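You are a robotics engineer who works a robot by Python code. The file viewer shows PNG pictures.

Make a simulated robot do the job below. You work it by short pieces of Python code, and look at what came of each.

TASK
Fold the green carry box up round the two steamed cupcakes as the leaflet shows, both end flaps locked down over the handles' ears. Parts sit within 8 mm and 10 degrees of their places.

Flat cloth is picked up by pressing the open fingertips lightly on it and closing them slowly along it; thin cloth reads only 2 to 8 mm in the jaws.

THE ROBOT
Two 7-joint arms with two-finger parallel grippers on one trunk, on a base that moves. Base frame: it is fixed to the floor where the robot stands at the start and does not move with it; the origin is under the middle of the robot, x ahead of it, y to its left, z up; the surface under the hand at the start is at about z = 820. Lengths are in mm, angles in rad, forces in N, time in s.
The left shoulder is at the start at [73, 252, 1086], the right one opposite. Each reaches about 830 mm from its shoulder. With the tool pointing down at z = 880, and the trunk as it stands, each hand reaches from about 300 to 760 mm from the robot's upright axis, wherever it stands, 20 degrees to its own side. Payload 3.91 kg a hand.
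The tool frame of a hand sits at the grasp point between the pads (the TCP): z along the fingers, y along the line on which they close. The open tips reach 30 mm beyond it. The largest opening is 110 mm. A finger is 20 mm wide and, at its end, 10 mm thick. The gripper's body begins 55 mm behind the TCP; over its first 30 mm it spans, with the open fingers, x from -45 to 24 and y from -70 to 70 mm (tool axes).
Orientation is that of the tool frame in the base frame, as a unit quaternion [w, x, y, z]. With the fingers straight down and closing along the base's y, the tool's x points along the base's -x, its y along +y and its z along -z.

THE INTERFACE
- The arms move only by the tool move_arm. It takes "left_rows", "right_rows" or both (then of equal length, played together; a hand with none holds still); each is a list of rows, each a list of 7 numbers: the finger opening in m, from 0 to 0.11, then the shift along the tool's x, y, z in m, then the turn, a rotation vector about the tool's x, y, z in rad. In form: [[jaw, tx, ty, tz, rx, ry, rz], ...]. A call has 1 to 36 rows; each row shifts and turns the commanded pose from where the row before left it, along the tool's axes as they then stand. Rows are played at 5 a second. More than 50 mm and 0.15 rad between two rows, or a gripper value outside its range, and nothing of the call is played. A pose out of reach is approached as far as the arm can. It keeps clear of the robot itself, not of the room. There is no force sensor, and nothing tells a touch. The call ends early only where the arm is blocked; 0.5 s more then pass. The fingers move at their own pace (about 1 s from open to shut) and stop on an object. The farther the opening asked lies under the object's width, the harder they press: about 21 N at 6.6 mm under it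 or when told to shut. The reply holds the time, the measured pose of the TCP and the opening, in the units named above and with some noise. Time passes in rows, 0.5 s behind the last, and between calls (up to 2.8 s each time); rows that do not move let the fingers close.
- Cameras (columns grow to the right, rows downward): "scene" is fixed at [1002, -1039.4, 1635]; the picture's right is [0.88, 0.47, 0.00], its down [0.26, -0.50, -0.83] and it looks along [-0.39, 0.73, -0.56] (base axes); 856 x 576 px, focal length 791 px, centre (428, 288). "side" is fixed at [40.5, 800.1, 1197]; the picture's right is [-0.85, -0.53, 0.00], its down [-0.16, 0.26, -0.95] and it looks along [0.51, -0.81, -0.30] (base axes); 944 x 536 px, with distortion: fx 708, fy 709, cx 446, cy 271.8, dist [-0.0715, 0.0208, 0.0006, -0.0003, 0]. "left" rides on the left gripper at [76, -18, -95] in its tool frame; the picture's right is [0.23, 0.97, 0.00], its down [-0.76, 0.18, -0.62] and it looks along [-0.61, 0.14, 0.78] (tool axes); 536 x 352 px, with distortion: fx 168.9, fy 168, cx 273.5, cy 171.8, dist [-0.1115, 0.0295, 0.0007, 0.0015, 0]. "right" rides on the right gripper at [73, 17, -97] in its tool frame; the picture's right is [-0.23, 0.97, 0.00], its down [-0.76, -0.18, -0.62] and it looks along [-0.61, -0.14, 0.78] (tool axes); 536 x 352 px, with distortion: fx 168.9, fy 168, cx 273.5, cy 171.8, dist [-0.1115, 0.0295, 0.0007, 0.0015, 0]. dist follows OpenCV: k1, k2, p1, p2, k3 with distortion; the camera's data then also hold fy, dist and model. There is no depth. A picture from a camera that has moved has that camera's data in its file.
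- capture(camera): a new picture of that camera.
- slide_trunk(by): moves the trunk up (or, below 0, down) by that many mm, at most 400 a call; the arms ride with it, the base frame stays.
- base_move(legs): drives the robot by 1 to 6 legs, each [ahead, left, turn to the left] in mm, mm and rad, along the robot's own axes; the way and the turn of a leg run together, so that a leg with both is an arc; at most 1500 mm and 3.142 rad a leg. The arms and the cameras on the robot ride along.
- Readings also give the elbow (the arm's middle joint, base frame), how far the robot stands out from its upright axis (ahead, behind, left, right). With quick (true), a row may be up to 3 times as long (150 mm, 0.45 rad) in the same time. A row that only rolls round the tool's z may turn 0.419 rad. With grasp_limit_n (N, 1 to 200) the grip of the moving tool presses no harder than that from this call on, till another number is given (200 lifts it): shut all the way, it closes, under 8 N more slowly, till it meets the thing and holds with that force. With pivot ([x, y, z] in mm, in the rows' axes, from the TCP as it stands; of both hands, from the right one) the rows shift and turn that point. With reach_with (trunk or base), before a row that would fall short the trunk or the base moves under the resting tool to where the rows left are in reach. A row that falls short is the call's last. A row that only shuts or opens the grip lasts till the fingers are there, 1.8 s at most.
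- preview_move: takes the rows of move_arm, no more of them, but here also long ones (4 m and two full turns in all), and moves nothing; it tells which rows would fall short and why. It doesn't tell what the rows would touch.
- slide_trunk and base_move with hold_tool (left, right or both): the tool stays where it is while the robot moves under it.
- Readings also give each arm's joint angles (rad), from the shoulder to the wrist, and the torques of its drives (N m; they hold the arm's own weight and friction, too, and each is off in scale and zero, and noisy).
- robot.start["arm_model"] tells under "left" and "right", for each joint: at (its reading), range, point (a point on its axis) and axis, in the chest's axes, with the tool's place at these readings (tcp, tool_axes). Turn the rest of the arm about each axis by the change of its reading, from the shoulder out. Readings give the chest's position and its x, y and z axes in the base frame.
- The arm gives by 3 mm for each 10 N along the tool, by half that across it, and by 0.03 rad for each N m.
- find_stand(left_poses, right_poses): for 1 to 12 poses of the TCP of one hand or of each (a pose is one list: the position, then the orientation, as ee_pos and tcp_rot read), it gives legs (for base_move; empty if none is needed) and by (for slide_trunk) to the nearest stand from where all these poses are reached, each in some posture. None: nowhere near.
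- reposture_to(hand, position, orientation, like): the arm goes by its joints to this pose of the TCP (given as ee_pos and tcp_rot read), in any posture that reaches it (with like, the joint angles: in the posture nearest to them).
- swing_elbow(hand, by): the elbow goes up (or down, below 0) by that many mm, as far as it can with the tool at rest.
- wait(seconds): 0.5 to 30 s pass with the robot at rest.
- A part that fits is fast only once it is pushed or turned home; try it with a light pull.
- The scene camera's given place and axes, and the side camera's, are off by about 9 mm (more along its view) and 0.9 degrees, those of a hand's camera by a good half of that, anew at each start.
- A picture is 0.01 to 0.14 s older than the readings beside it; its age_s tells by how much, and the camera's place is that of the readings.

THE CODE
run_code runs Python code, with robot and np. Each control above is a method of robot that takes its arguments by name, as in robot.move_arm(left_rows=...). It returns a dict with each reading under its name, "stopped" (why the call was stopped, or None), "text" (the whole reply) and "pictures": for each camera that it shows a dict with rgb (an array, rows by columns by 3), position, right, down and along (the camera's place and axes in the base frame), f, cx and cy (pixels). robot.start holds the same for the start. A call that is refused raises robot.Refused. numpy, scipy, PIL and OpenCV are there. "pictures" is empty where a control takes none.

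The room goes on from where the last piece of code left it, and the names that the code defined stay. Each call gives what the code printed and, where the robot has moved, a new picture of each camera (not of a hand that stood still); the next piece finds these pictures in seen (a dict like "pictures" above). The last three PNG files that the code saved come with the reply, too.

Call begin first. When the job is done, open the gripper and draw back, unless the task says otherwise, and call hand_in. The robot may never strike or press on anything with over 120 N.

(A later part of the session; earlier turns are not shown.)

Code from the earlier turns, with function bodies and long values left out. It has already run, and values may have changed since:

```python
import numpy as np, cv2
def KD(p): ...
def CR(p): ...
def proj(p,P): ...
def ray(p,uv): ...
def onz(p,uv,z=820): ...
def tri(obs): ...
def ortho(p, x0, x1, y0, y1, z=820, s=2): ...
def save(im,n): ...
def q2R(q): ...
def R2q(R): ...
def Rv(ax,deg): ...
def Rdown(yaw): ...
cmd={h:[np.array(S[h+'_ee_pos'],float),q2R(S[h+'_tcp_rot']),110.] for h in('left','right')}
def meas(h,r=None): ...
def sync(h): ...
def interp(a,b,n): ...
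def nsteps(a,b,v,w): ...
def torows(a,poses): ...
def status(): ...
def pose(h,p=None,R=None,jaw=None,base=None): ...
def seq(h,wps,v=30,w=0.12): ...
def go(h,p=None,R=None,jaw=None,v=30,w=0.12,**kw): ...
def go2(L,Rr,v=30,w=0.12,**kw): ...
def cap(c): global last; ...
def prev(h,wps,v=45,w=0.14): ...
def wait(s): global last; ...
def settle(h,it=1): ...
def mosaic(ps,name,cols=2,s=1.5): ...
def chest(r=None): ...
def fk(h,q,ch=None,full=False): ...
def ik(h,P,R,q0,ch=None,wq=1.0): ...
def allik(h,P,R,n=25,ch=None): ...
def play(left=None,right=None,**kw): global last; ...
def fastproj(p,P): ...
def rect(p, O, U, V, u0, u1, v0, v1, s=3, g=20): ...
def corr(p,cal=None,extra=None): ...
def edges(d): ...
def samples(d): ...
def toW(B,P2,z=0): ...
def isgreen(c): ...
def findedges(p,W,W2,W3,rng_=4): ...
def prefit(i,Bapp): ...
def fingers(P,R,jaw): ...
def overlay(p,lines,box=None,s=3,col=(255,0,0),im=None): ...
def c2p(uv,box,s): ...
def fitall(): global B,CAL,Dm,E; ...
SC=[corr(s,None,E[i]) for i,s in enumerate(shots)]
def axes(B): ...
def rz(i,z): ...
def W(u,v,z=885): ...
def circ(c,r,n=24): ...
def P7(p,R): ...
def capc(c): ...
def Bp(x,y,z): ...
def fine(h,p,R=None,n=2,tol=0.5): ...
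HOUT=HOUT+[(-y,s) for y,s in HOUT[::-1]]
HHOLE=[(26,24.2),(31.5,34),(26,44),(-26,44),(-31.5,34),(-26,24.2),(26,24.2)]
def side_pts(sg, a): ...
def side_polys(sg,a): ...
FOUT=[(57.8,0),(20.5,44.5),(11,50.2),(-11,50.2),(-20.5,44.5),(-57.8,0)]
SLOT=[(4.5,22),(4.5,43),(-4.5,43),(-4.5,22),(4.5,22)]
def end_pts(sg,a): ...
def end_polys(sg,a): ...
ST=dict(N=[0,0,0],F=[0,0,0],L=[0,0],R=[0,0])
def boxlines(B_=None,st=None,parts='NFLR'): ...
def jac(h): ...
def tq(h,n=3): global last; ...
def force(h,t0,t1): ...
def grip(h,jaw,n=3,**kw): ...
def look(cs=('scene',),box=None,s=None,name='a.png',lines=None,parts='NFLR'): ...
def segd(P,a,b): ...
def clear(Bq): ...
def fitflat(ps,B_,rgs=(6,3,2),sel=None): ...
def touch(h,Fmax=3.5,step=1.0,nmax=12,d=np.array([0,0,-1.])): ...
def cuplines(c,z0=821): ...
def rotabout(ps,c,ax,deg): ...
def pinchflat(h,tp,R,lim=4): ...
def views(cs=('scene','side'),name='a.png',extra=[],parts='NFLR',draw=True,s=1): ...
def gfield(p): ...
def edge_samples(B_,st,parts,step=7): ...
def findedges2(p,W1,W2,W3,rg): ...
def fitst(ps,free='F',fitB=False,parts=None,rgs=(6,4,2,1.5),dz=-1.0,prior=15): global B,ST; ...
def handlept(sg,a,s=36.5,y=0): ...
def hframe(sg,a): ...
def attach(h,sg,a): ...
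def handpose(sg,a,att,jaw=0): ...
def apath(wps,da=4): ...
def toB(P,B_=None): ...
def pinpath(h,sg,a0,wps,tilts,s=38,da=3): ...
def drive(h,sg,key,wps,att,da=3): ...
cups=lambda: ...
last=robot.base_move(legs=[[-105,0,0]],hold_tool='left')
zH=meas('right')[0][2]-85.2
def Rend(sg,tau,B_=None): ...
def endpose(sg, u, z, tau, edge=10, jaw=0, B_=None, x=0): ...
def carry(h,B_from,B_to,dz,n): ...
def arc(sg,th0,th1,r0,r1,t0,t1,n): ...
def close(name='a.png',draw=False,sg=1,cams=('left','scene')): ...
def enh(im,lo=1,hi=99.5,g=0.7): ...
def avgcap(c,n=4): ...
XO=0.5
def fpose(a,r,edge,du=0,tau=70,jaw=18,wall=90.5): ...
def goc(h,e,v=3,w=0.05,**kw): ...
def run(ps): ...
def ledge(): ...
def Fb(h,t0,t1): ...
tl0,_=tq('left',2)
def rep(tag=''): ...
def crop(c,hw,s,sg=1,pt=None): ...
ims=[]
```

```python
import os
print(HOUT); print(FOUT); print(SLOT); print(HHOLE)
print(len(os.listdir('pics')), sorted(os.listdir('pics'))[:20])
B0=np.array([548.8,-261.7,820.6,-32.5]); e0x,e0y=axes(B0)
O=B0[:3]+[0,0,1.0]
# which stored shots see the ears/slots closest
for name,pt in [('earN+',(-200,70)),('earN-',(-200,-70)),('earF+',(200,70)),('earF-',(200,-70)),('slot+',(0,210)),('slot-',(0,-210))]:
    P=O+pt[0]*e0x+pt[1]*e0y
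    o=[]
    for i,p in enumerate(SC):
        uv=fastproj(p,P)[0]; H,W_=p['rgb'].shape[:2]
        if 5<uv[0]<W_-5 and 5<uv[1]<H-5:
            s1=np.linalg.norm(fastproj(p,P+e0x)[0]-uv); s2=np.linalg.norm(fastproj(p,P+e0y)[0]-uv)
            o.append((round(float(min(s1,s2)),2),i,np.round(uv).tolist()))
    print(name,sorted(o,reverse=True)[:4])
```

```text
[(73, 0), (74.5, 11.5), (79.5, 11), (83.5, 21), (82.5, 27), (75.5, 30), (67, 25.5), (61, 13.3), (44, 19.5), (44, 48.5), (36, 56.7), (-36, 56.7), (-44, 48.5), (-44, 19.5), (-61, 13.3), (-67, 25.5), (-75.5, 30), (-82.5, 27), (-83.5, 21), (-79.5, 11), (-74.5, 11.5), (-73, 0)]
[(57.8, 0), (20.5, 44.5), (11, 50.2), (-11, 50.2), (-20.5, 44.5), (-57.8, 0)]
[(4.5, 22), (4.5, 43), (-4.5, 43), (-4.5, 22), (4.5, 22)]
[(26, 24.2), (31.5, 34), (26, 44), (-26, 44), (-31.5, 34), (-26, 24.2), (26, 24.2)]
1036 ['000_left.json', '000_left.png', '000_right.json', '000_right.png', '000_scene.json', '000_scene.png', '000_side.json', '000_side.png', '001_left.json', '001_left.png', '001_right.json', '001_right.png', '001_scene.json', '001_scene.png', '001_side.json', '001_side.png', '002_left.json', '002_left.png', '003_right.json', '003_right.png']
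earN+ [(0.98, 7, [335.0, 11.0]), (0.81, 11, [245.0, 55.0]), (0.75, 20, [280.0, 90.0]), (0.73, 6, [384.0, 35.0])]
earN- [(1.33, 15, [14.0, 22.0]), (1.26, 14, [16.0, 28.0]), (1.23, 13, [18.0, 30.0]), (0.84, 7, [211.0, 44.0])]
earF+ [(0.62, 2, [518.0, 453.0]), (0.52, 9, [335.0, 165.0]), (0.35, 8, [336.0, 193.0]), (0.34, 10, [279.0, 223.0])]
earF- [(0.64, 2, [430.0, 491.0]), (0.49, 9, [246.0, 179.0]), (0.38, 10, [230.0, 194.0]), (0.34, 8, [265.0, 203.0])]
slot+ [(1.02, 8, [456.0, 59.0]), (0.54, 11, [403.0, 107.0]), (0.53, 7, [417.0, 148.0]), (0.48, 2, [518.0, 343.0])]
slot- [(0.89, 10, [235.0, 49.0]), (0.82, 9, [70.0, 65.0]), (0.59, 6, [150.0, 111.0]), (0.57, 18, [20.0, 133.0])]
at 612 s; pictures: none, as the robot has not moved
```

```python
ps=avgcap('scene',8); pr=avgcap('right',6)
def cropp(p,pt,hw,s,L=[]):
    u=fastproj(p,pt)[0]; H,W_=p['rgb'].shape[:2]
    x0=int(np.clip(u[0]-hw,0,W_-2*hw)); y0=int(np.clip(u[1]-hw,0,H-2*hw))
    return overlay(p,L,(x0,y0,x0+2*hw,y0+2*hw),s)
ST['L']=[88.5,141]
fitst([ps,pr],'NF',True,'NF',rgs=(3,2,1.5,1))
for k,sg in (('N',-1),('F',1)):
    p0,p1,p2,d=side_pts(sg,np.array(ST[k])); print(k,p1,p2,p2+20*d[2])
L=boxlines(parts='NF')
a=np.hstack([cropp(ps,Bp(0,-65,95),45,10),cropp(ps,Bp(0,-65,95),45,10,L)])
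b=np.hstack([cropp(pr,Bp(0,-65,95),75,6),cropp(pr,Bp(0,-65,95),75,6,L)])
save(np.vstack([a,b]),'c0.png')
```

```text
B [ 449.1 -277.3  820.6   -3.5] {'N': [90.4, 179.5, 84.3], 'F': [85.5, 178.2, 104.0], 'L': [88.5, 141.0], 'R': [63.0, 64.1]} n [56, 4] med 0.08
N [-55.   0.  80.] [-0.4  0.  80.5] [ -2.4   0.  100.4]
F [61.8  0.  79.8] [ 7.2  0.  81.5] [  2.4   0.  100.9]
at 612 s; pictures: c0.png
```

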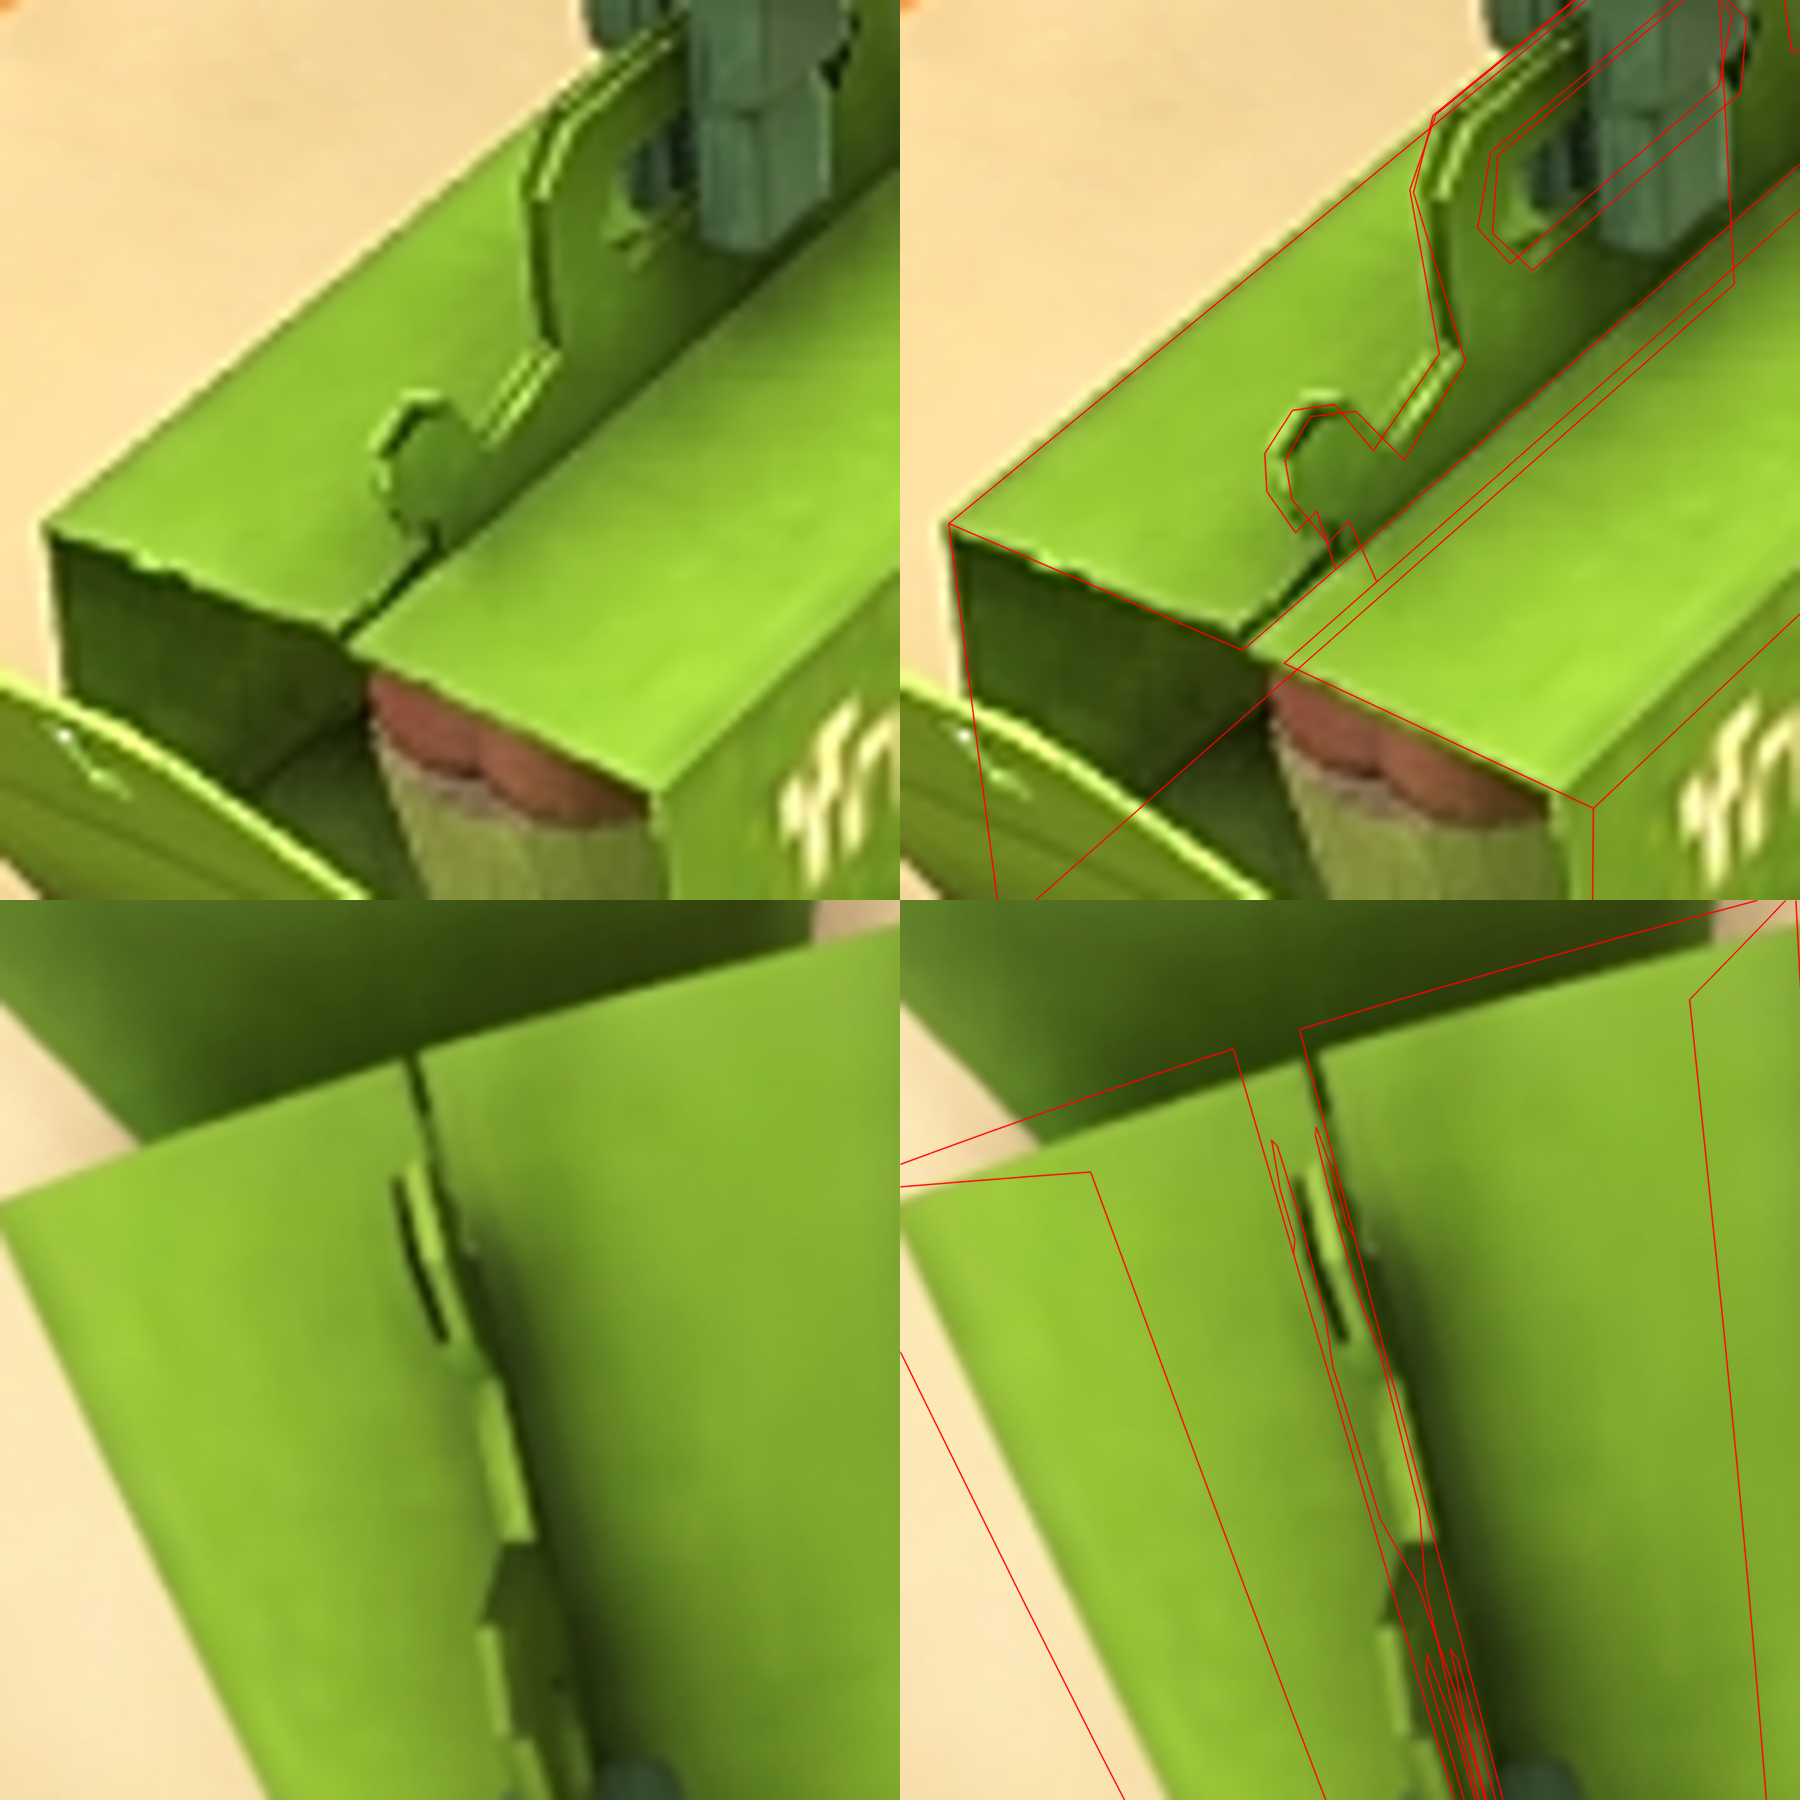

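```python
B=np.array([447.8,-276.3,820.6,-3.3])
ST.update(N=[90.8,175.5,87.4],F=[88,177.8,97],L=[90,155])
def eg(u,z,jaw=18,tau=70): return endpose(1,u,z,tau,-10,jaw,x=XO)
def rune(path): return run([eg(*p) for p in path])
def shot():
    return np.vstack([crop('left',50,6),crop('scene',50,6),crop('scene',30,10,pt=Bp(0,-68,95))])
ims=[]
rune([(64.5,109),(65,106.5),(65.5,104),(66,102),(66.5,100.5),(67,99)]); rep('down'); ims.append(shot())
grip('right',6.5,4); rep('loose'); print(last['right_opening'] if 'right_opening' in last else [k for k in last if k.startswith('right')]); ims.append(shot())
wait(1); ims.append(shot())
save(np.hstack(ims),'c0.png'); status()
```

```text
down edge [ 1.7 65.9 99.5] F [ 1.2 -3.2  0.7] hinge 79.6 holder [ -1.7   2.  129. ]
loose edge [ 1.  66.  99.9] F [ 0.8 -3.1 -1. ] hinge 79.7 holder [ -1.7   2.1 129.1]
6.8
left pos [ 454.  -185.7  940.2] err [-0.2  0.9 -0.4] rot err [-0.   0.1 -0.1] jaw 17.9 q [1.75, 0.57, -1.33, 1.62, -0.91, 0.74, -1.05] elbow [275.5, 235.2, 994.0]
right pos [ 446.2 -274.2  949.7] err [-0.4  0.8 -2.4] rot err [ 0.1  0.1 -0.1] jaw 6.8 q [2.61, 0.37, -2.11, 1.65, -1.1, 1.23, 2.69] elbow [280.6, -518.6, 1229.4]
t 617.6 trunk [-352.0, 162.0] base [-76.6, -168.4, -0.001]
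at 618 s; pictures: scene, right, left, side, c0.png
```

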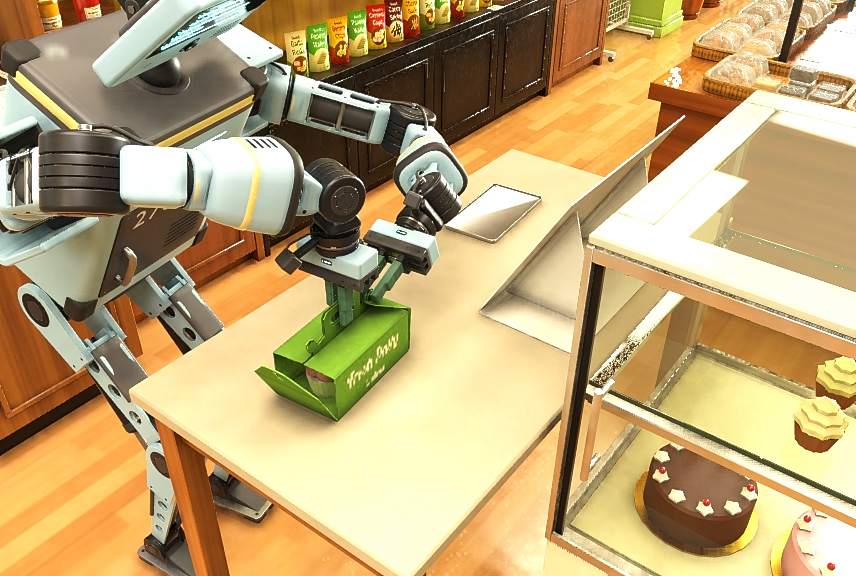

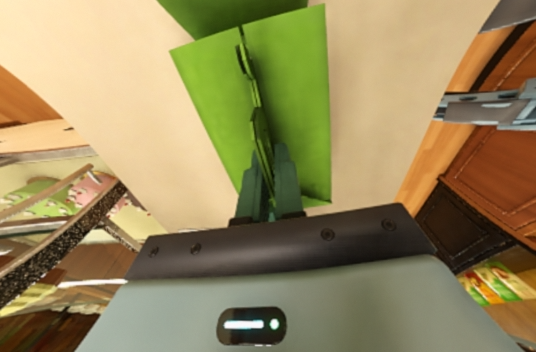

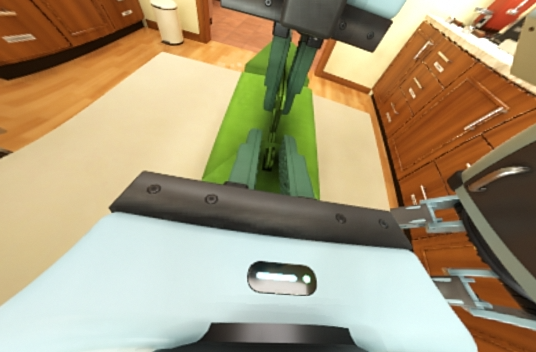

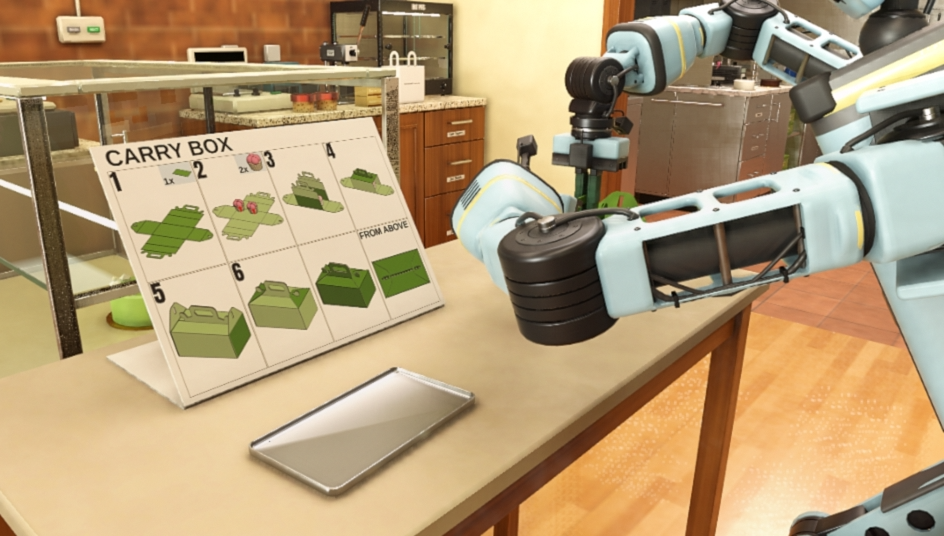

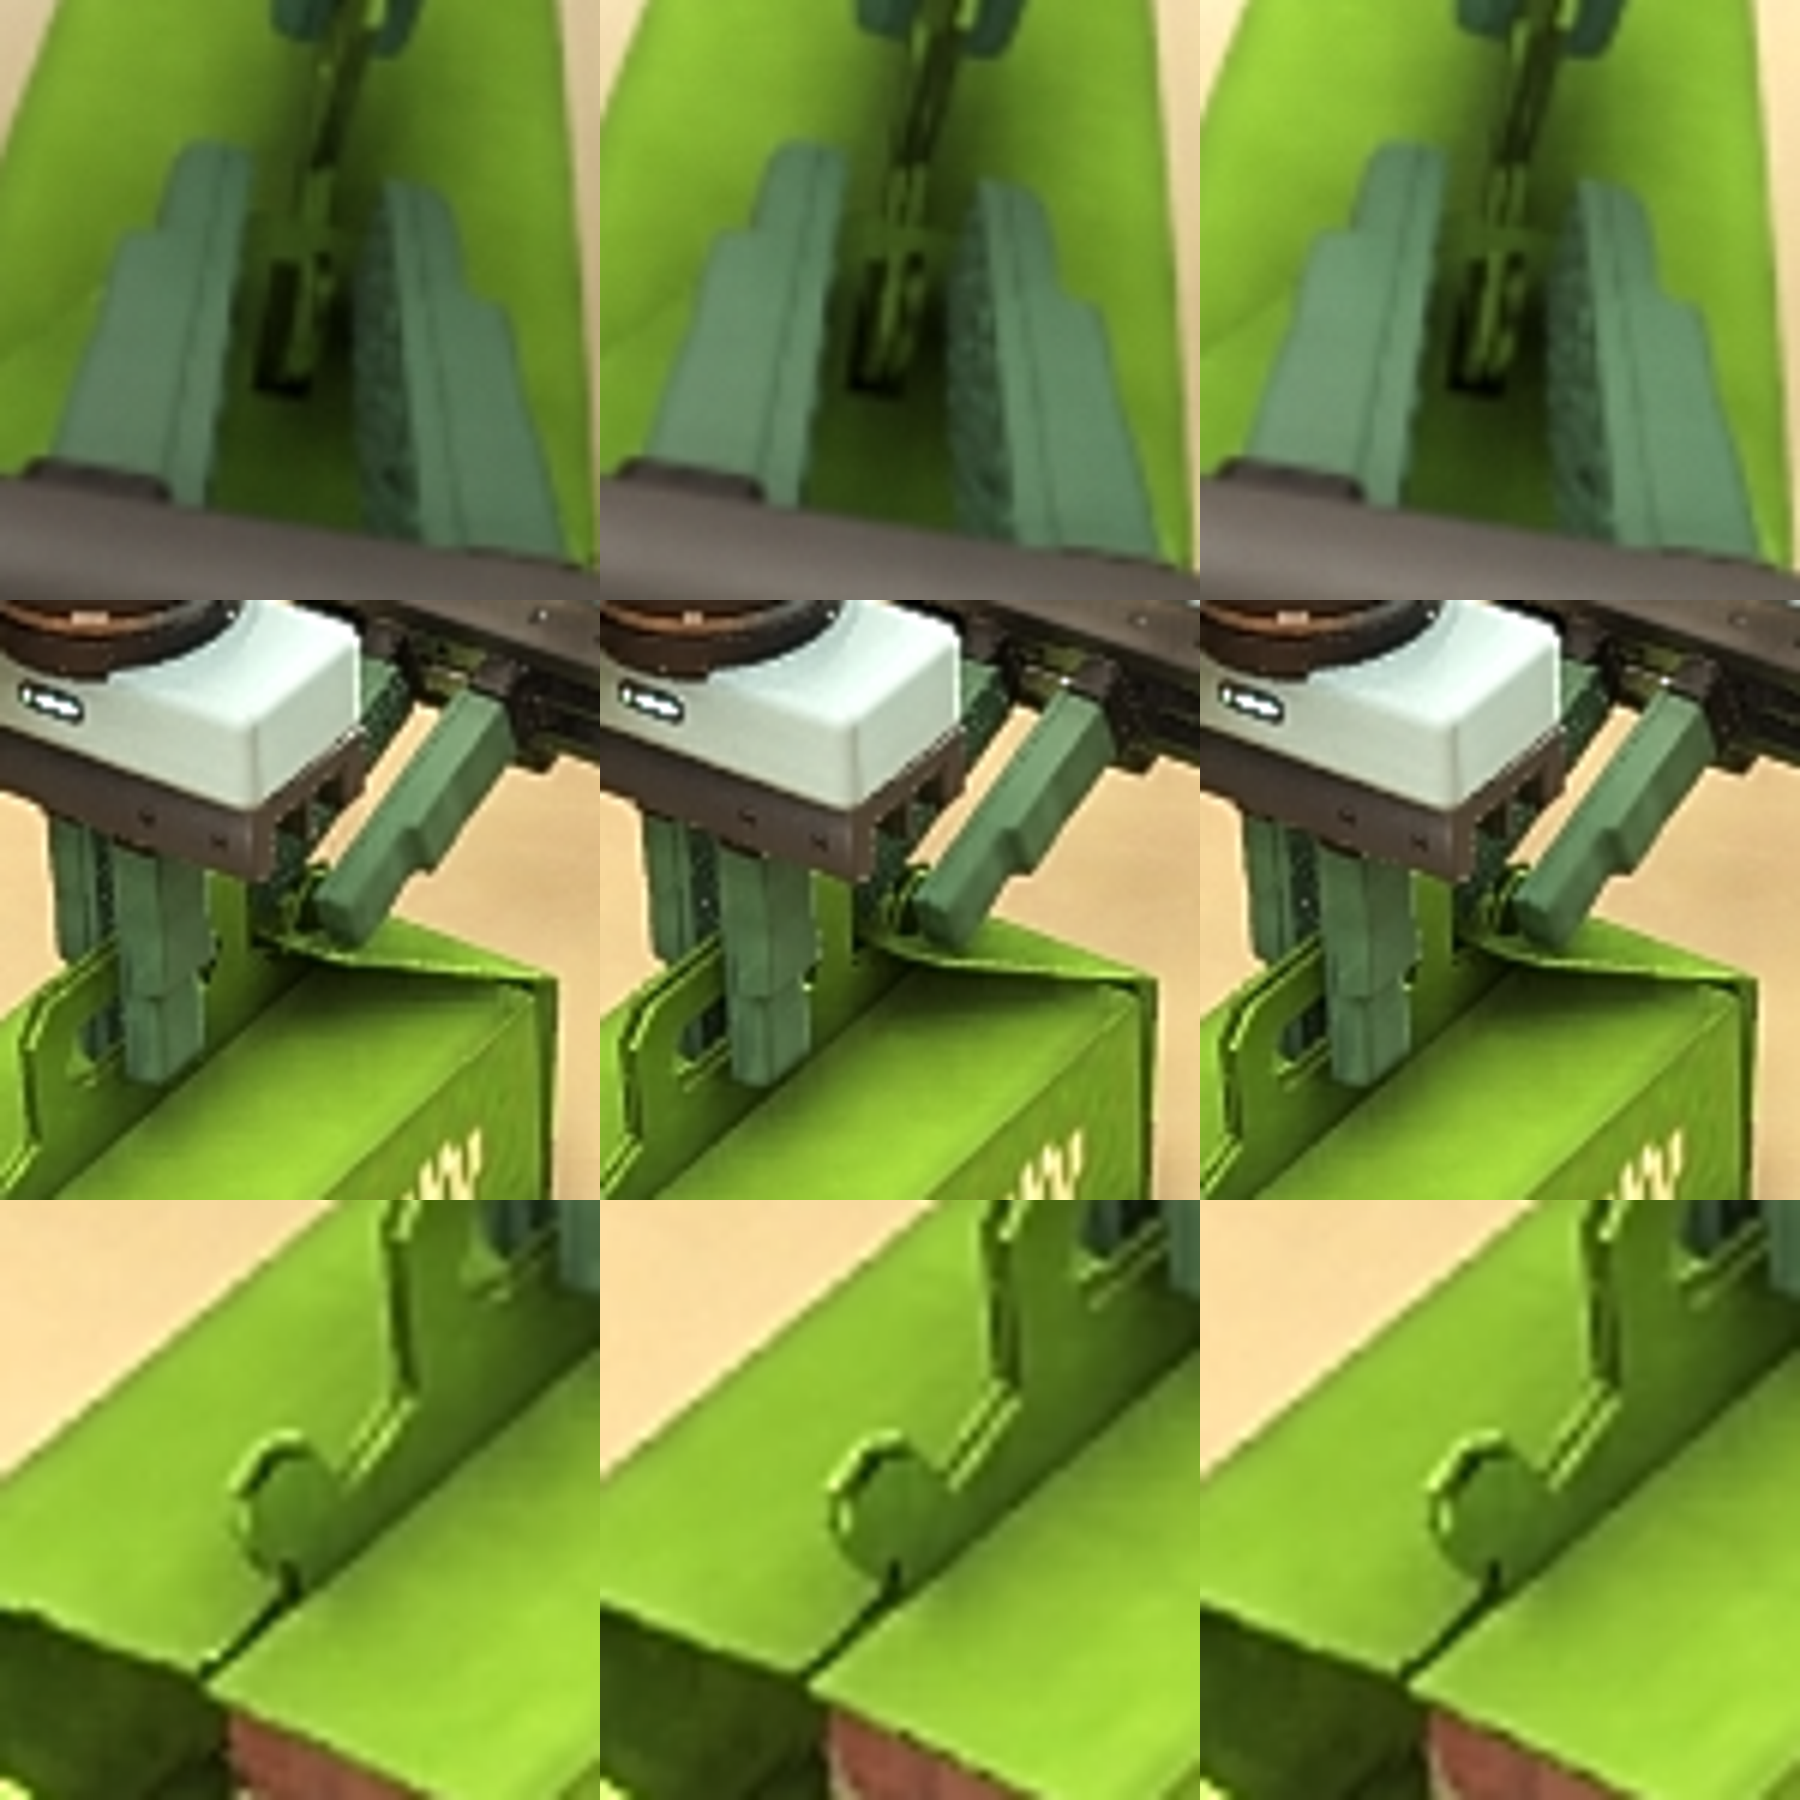

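```python
ims=[]
for path in ([(65.5,99.2),(64,99.4)],[(62.5,99.6),(61,99.8)],[(59.5,99.8),(58,99.8)]):
    rune(path); rep(path[-1]); ims.append(shot())
save(np.hstack(ims),'c0.png')
```

```text
(64, 99.4) edge [  0.6  61.8 100. ] F [ 0.9 -4.2 -1.3] hinge 79.7 holder [ -1.7   2.  129.1]
(61, 99.8) edge [ 0.1 60.3 99.2] F [ 1.6 -4.2 -0.9] hinge 79.7 holder [ -1.7   2.1 129.1]
(58, 99.8) edge [ -0.5  58.5 100. ] F [ 1.5 -3.9  0.6] hinge 79.7 holder [ -1.8   2.1 129.1]
at 623 s; pictures: scene, left, side, c0.png
```

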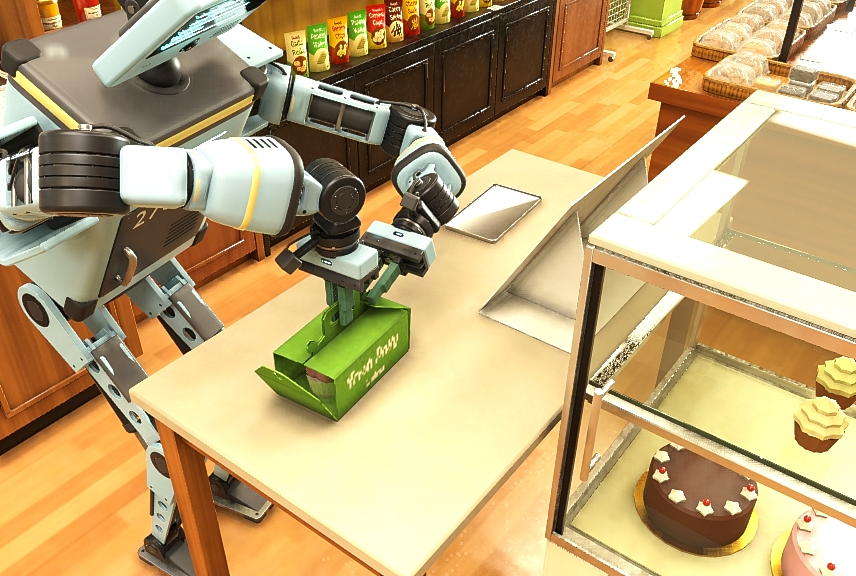

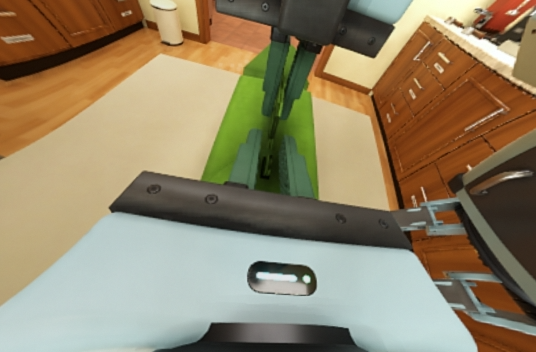

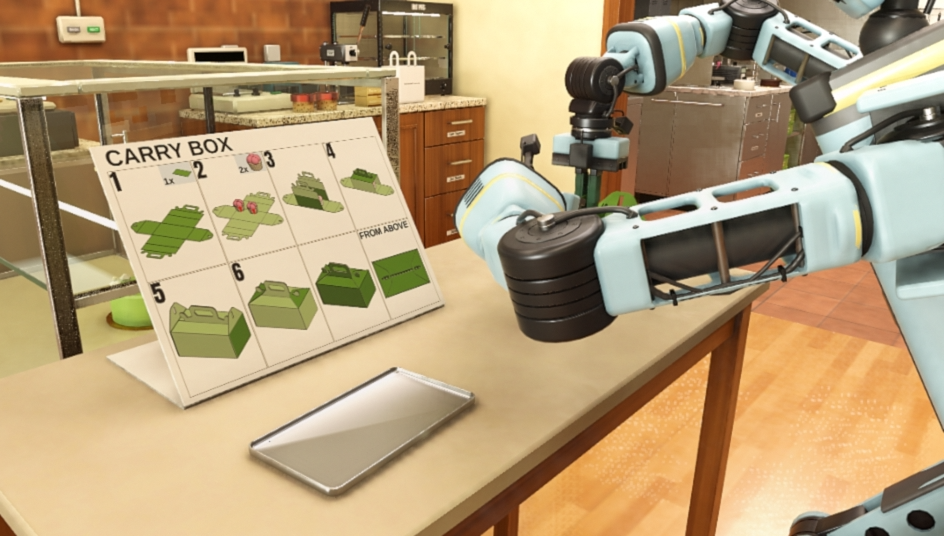

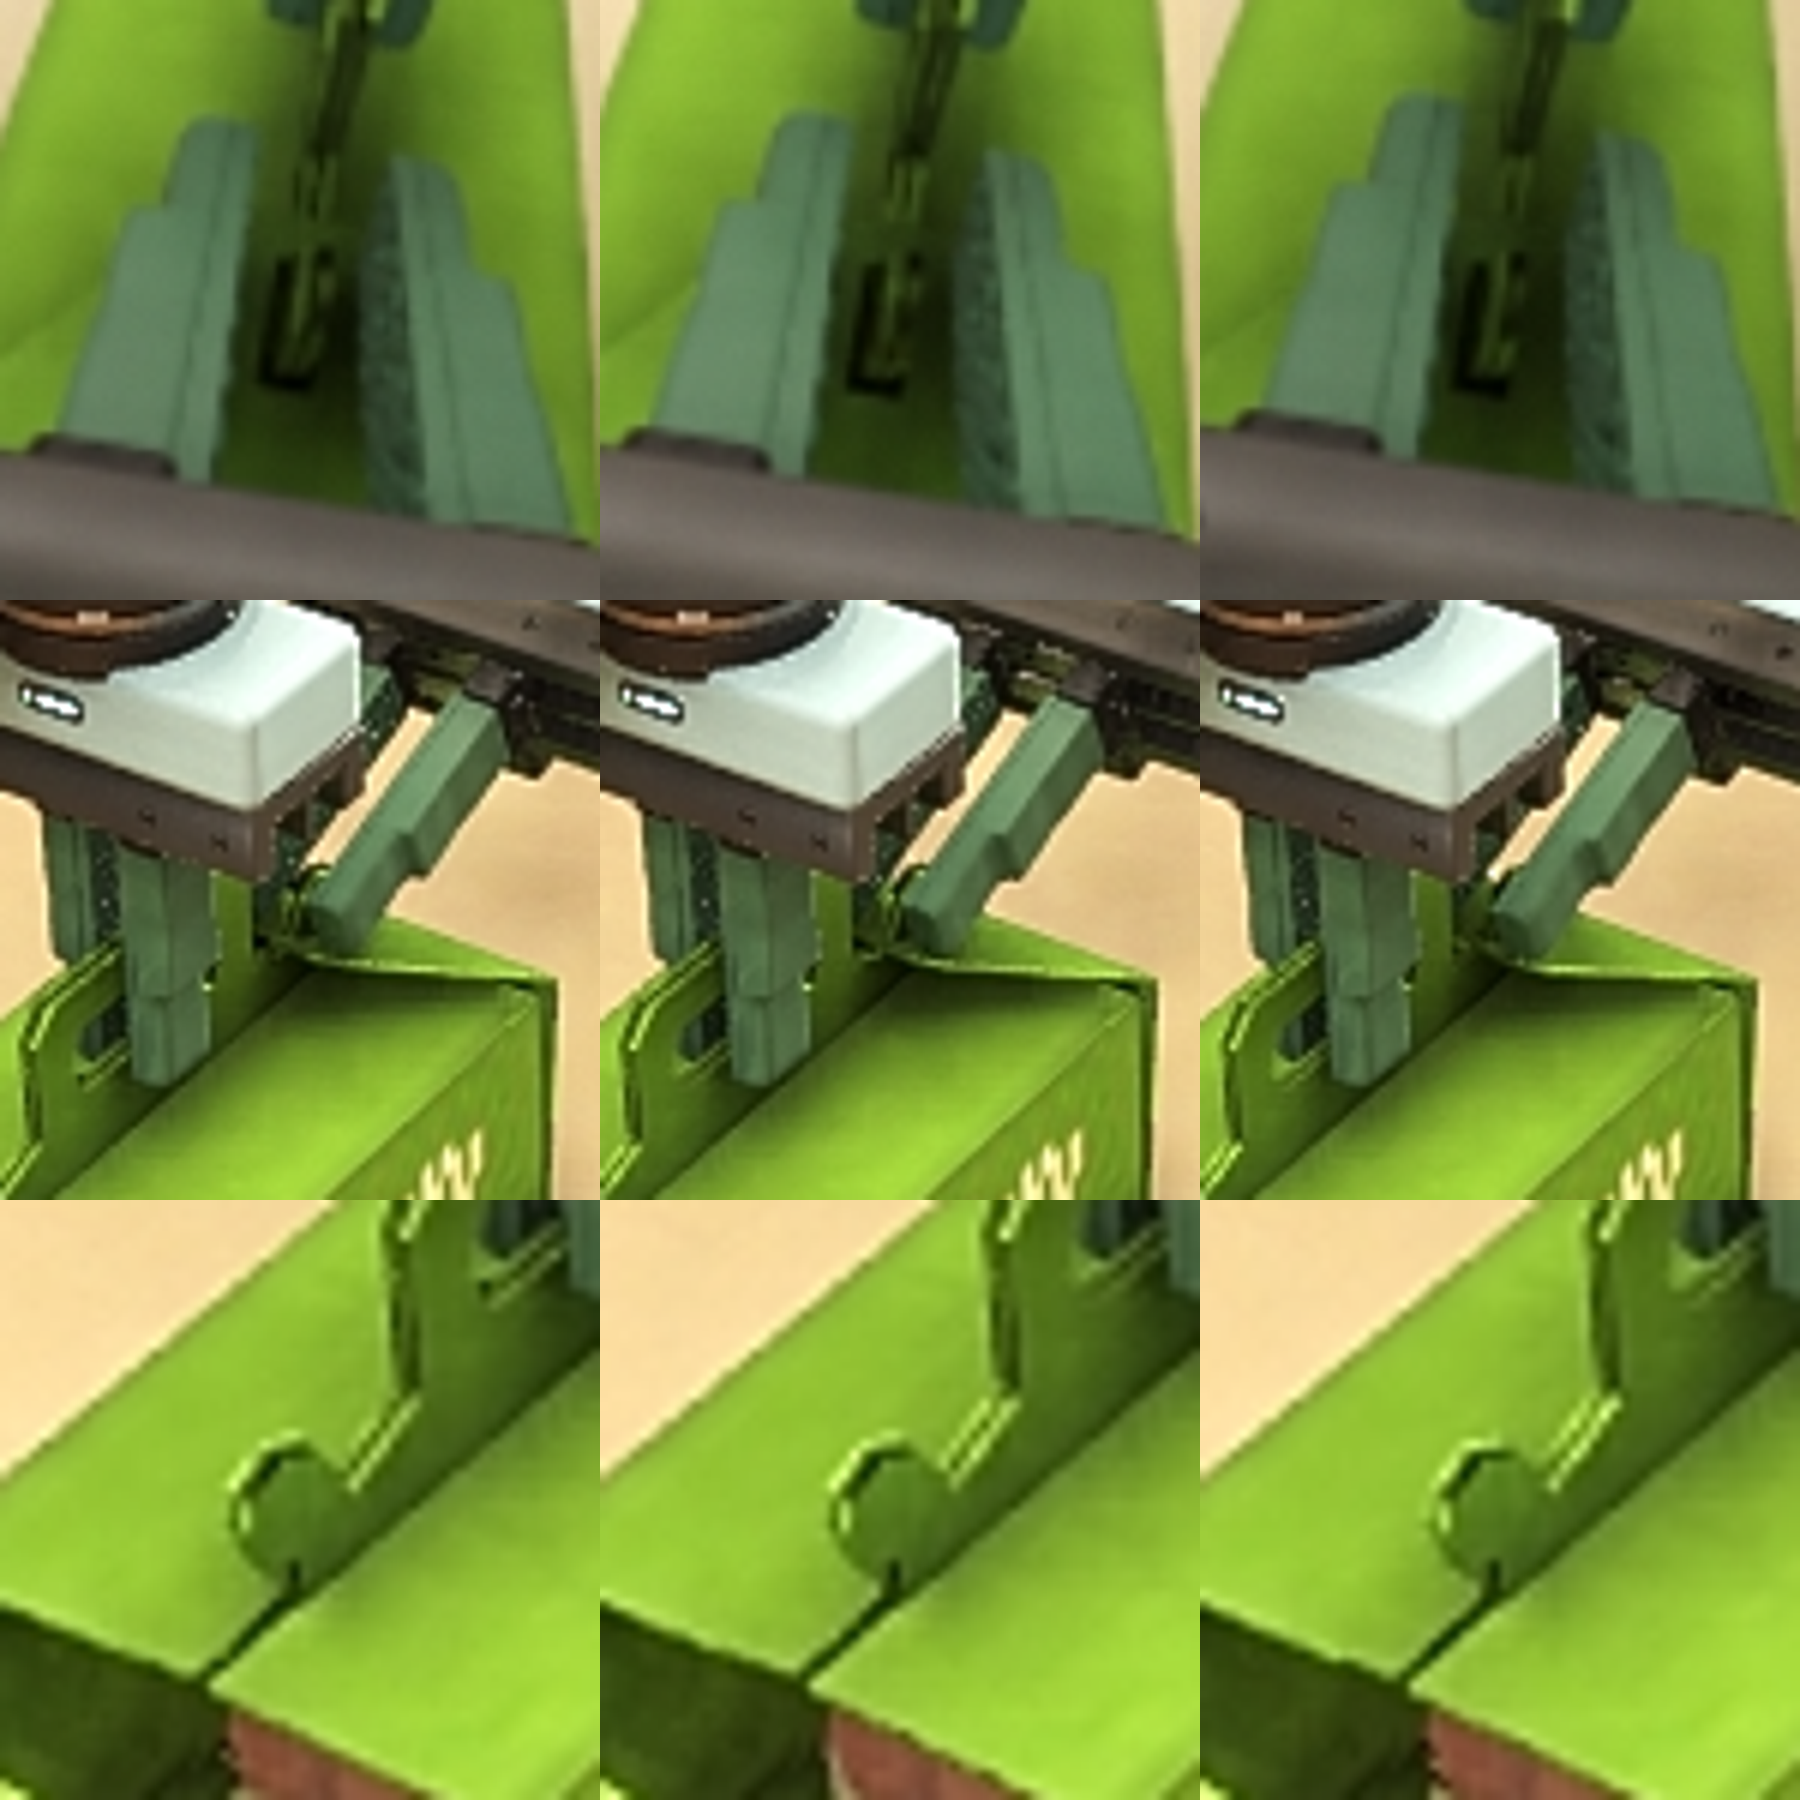

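```python
def shot():
    return np.vstack([crop('left',50,6),crop('scene',50,6,pt=Bp(15,80,85)),crop('scene',37,600/74,pt=Bp(0,-94,85))[:600,:600]])
ims=[]
for path in ([(59,98.8),(60,97.5)],[(60,96.5),(60,95.5)],[(60,94.5),(60,93.5)]):
    rune(path); rep(path[-1]); ims.append(shot())
save(np.hstack(ims),'c0.png')
```

```text
(60, 97.5) edge [-0.2 59.2 99.1] F [ 2.  -3.2  2. ] hinge 79.8 holder [ -1.9   2.1 129.2]
(60, 95.5) edge [ 1.6 60.  97.5] F [ 1.1 -1.   5.1] hinge 79.9 holder [ -1.8   2.1 129.3]
(60, 93.5) edge [ 1.6 59.8 97.4] F [ 1.6 -1.   7.8] hinge 79.9 holder [ -2.    2.2 129.3]
at 628 s; pictures: scene, side, c0.png
```

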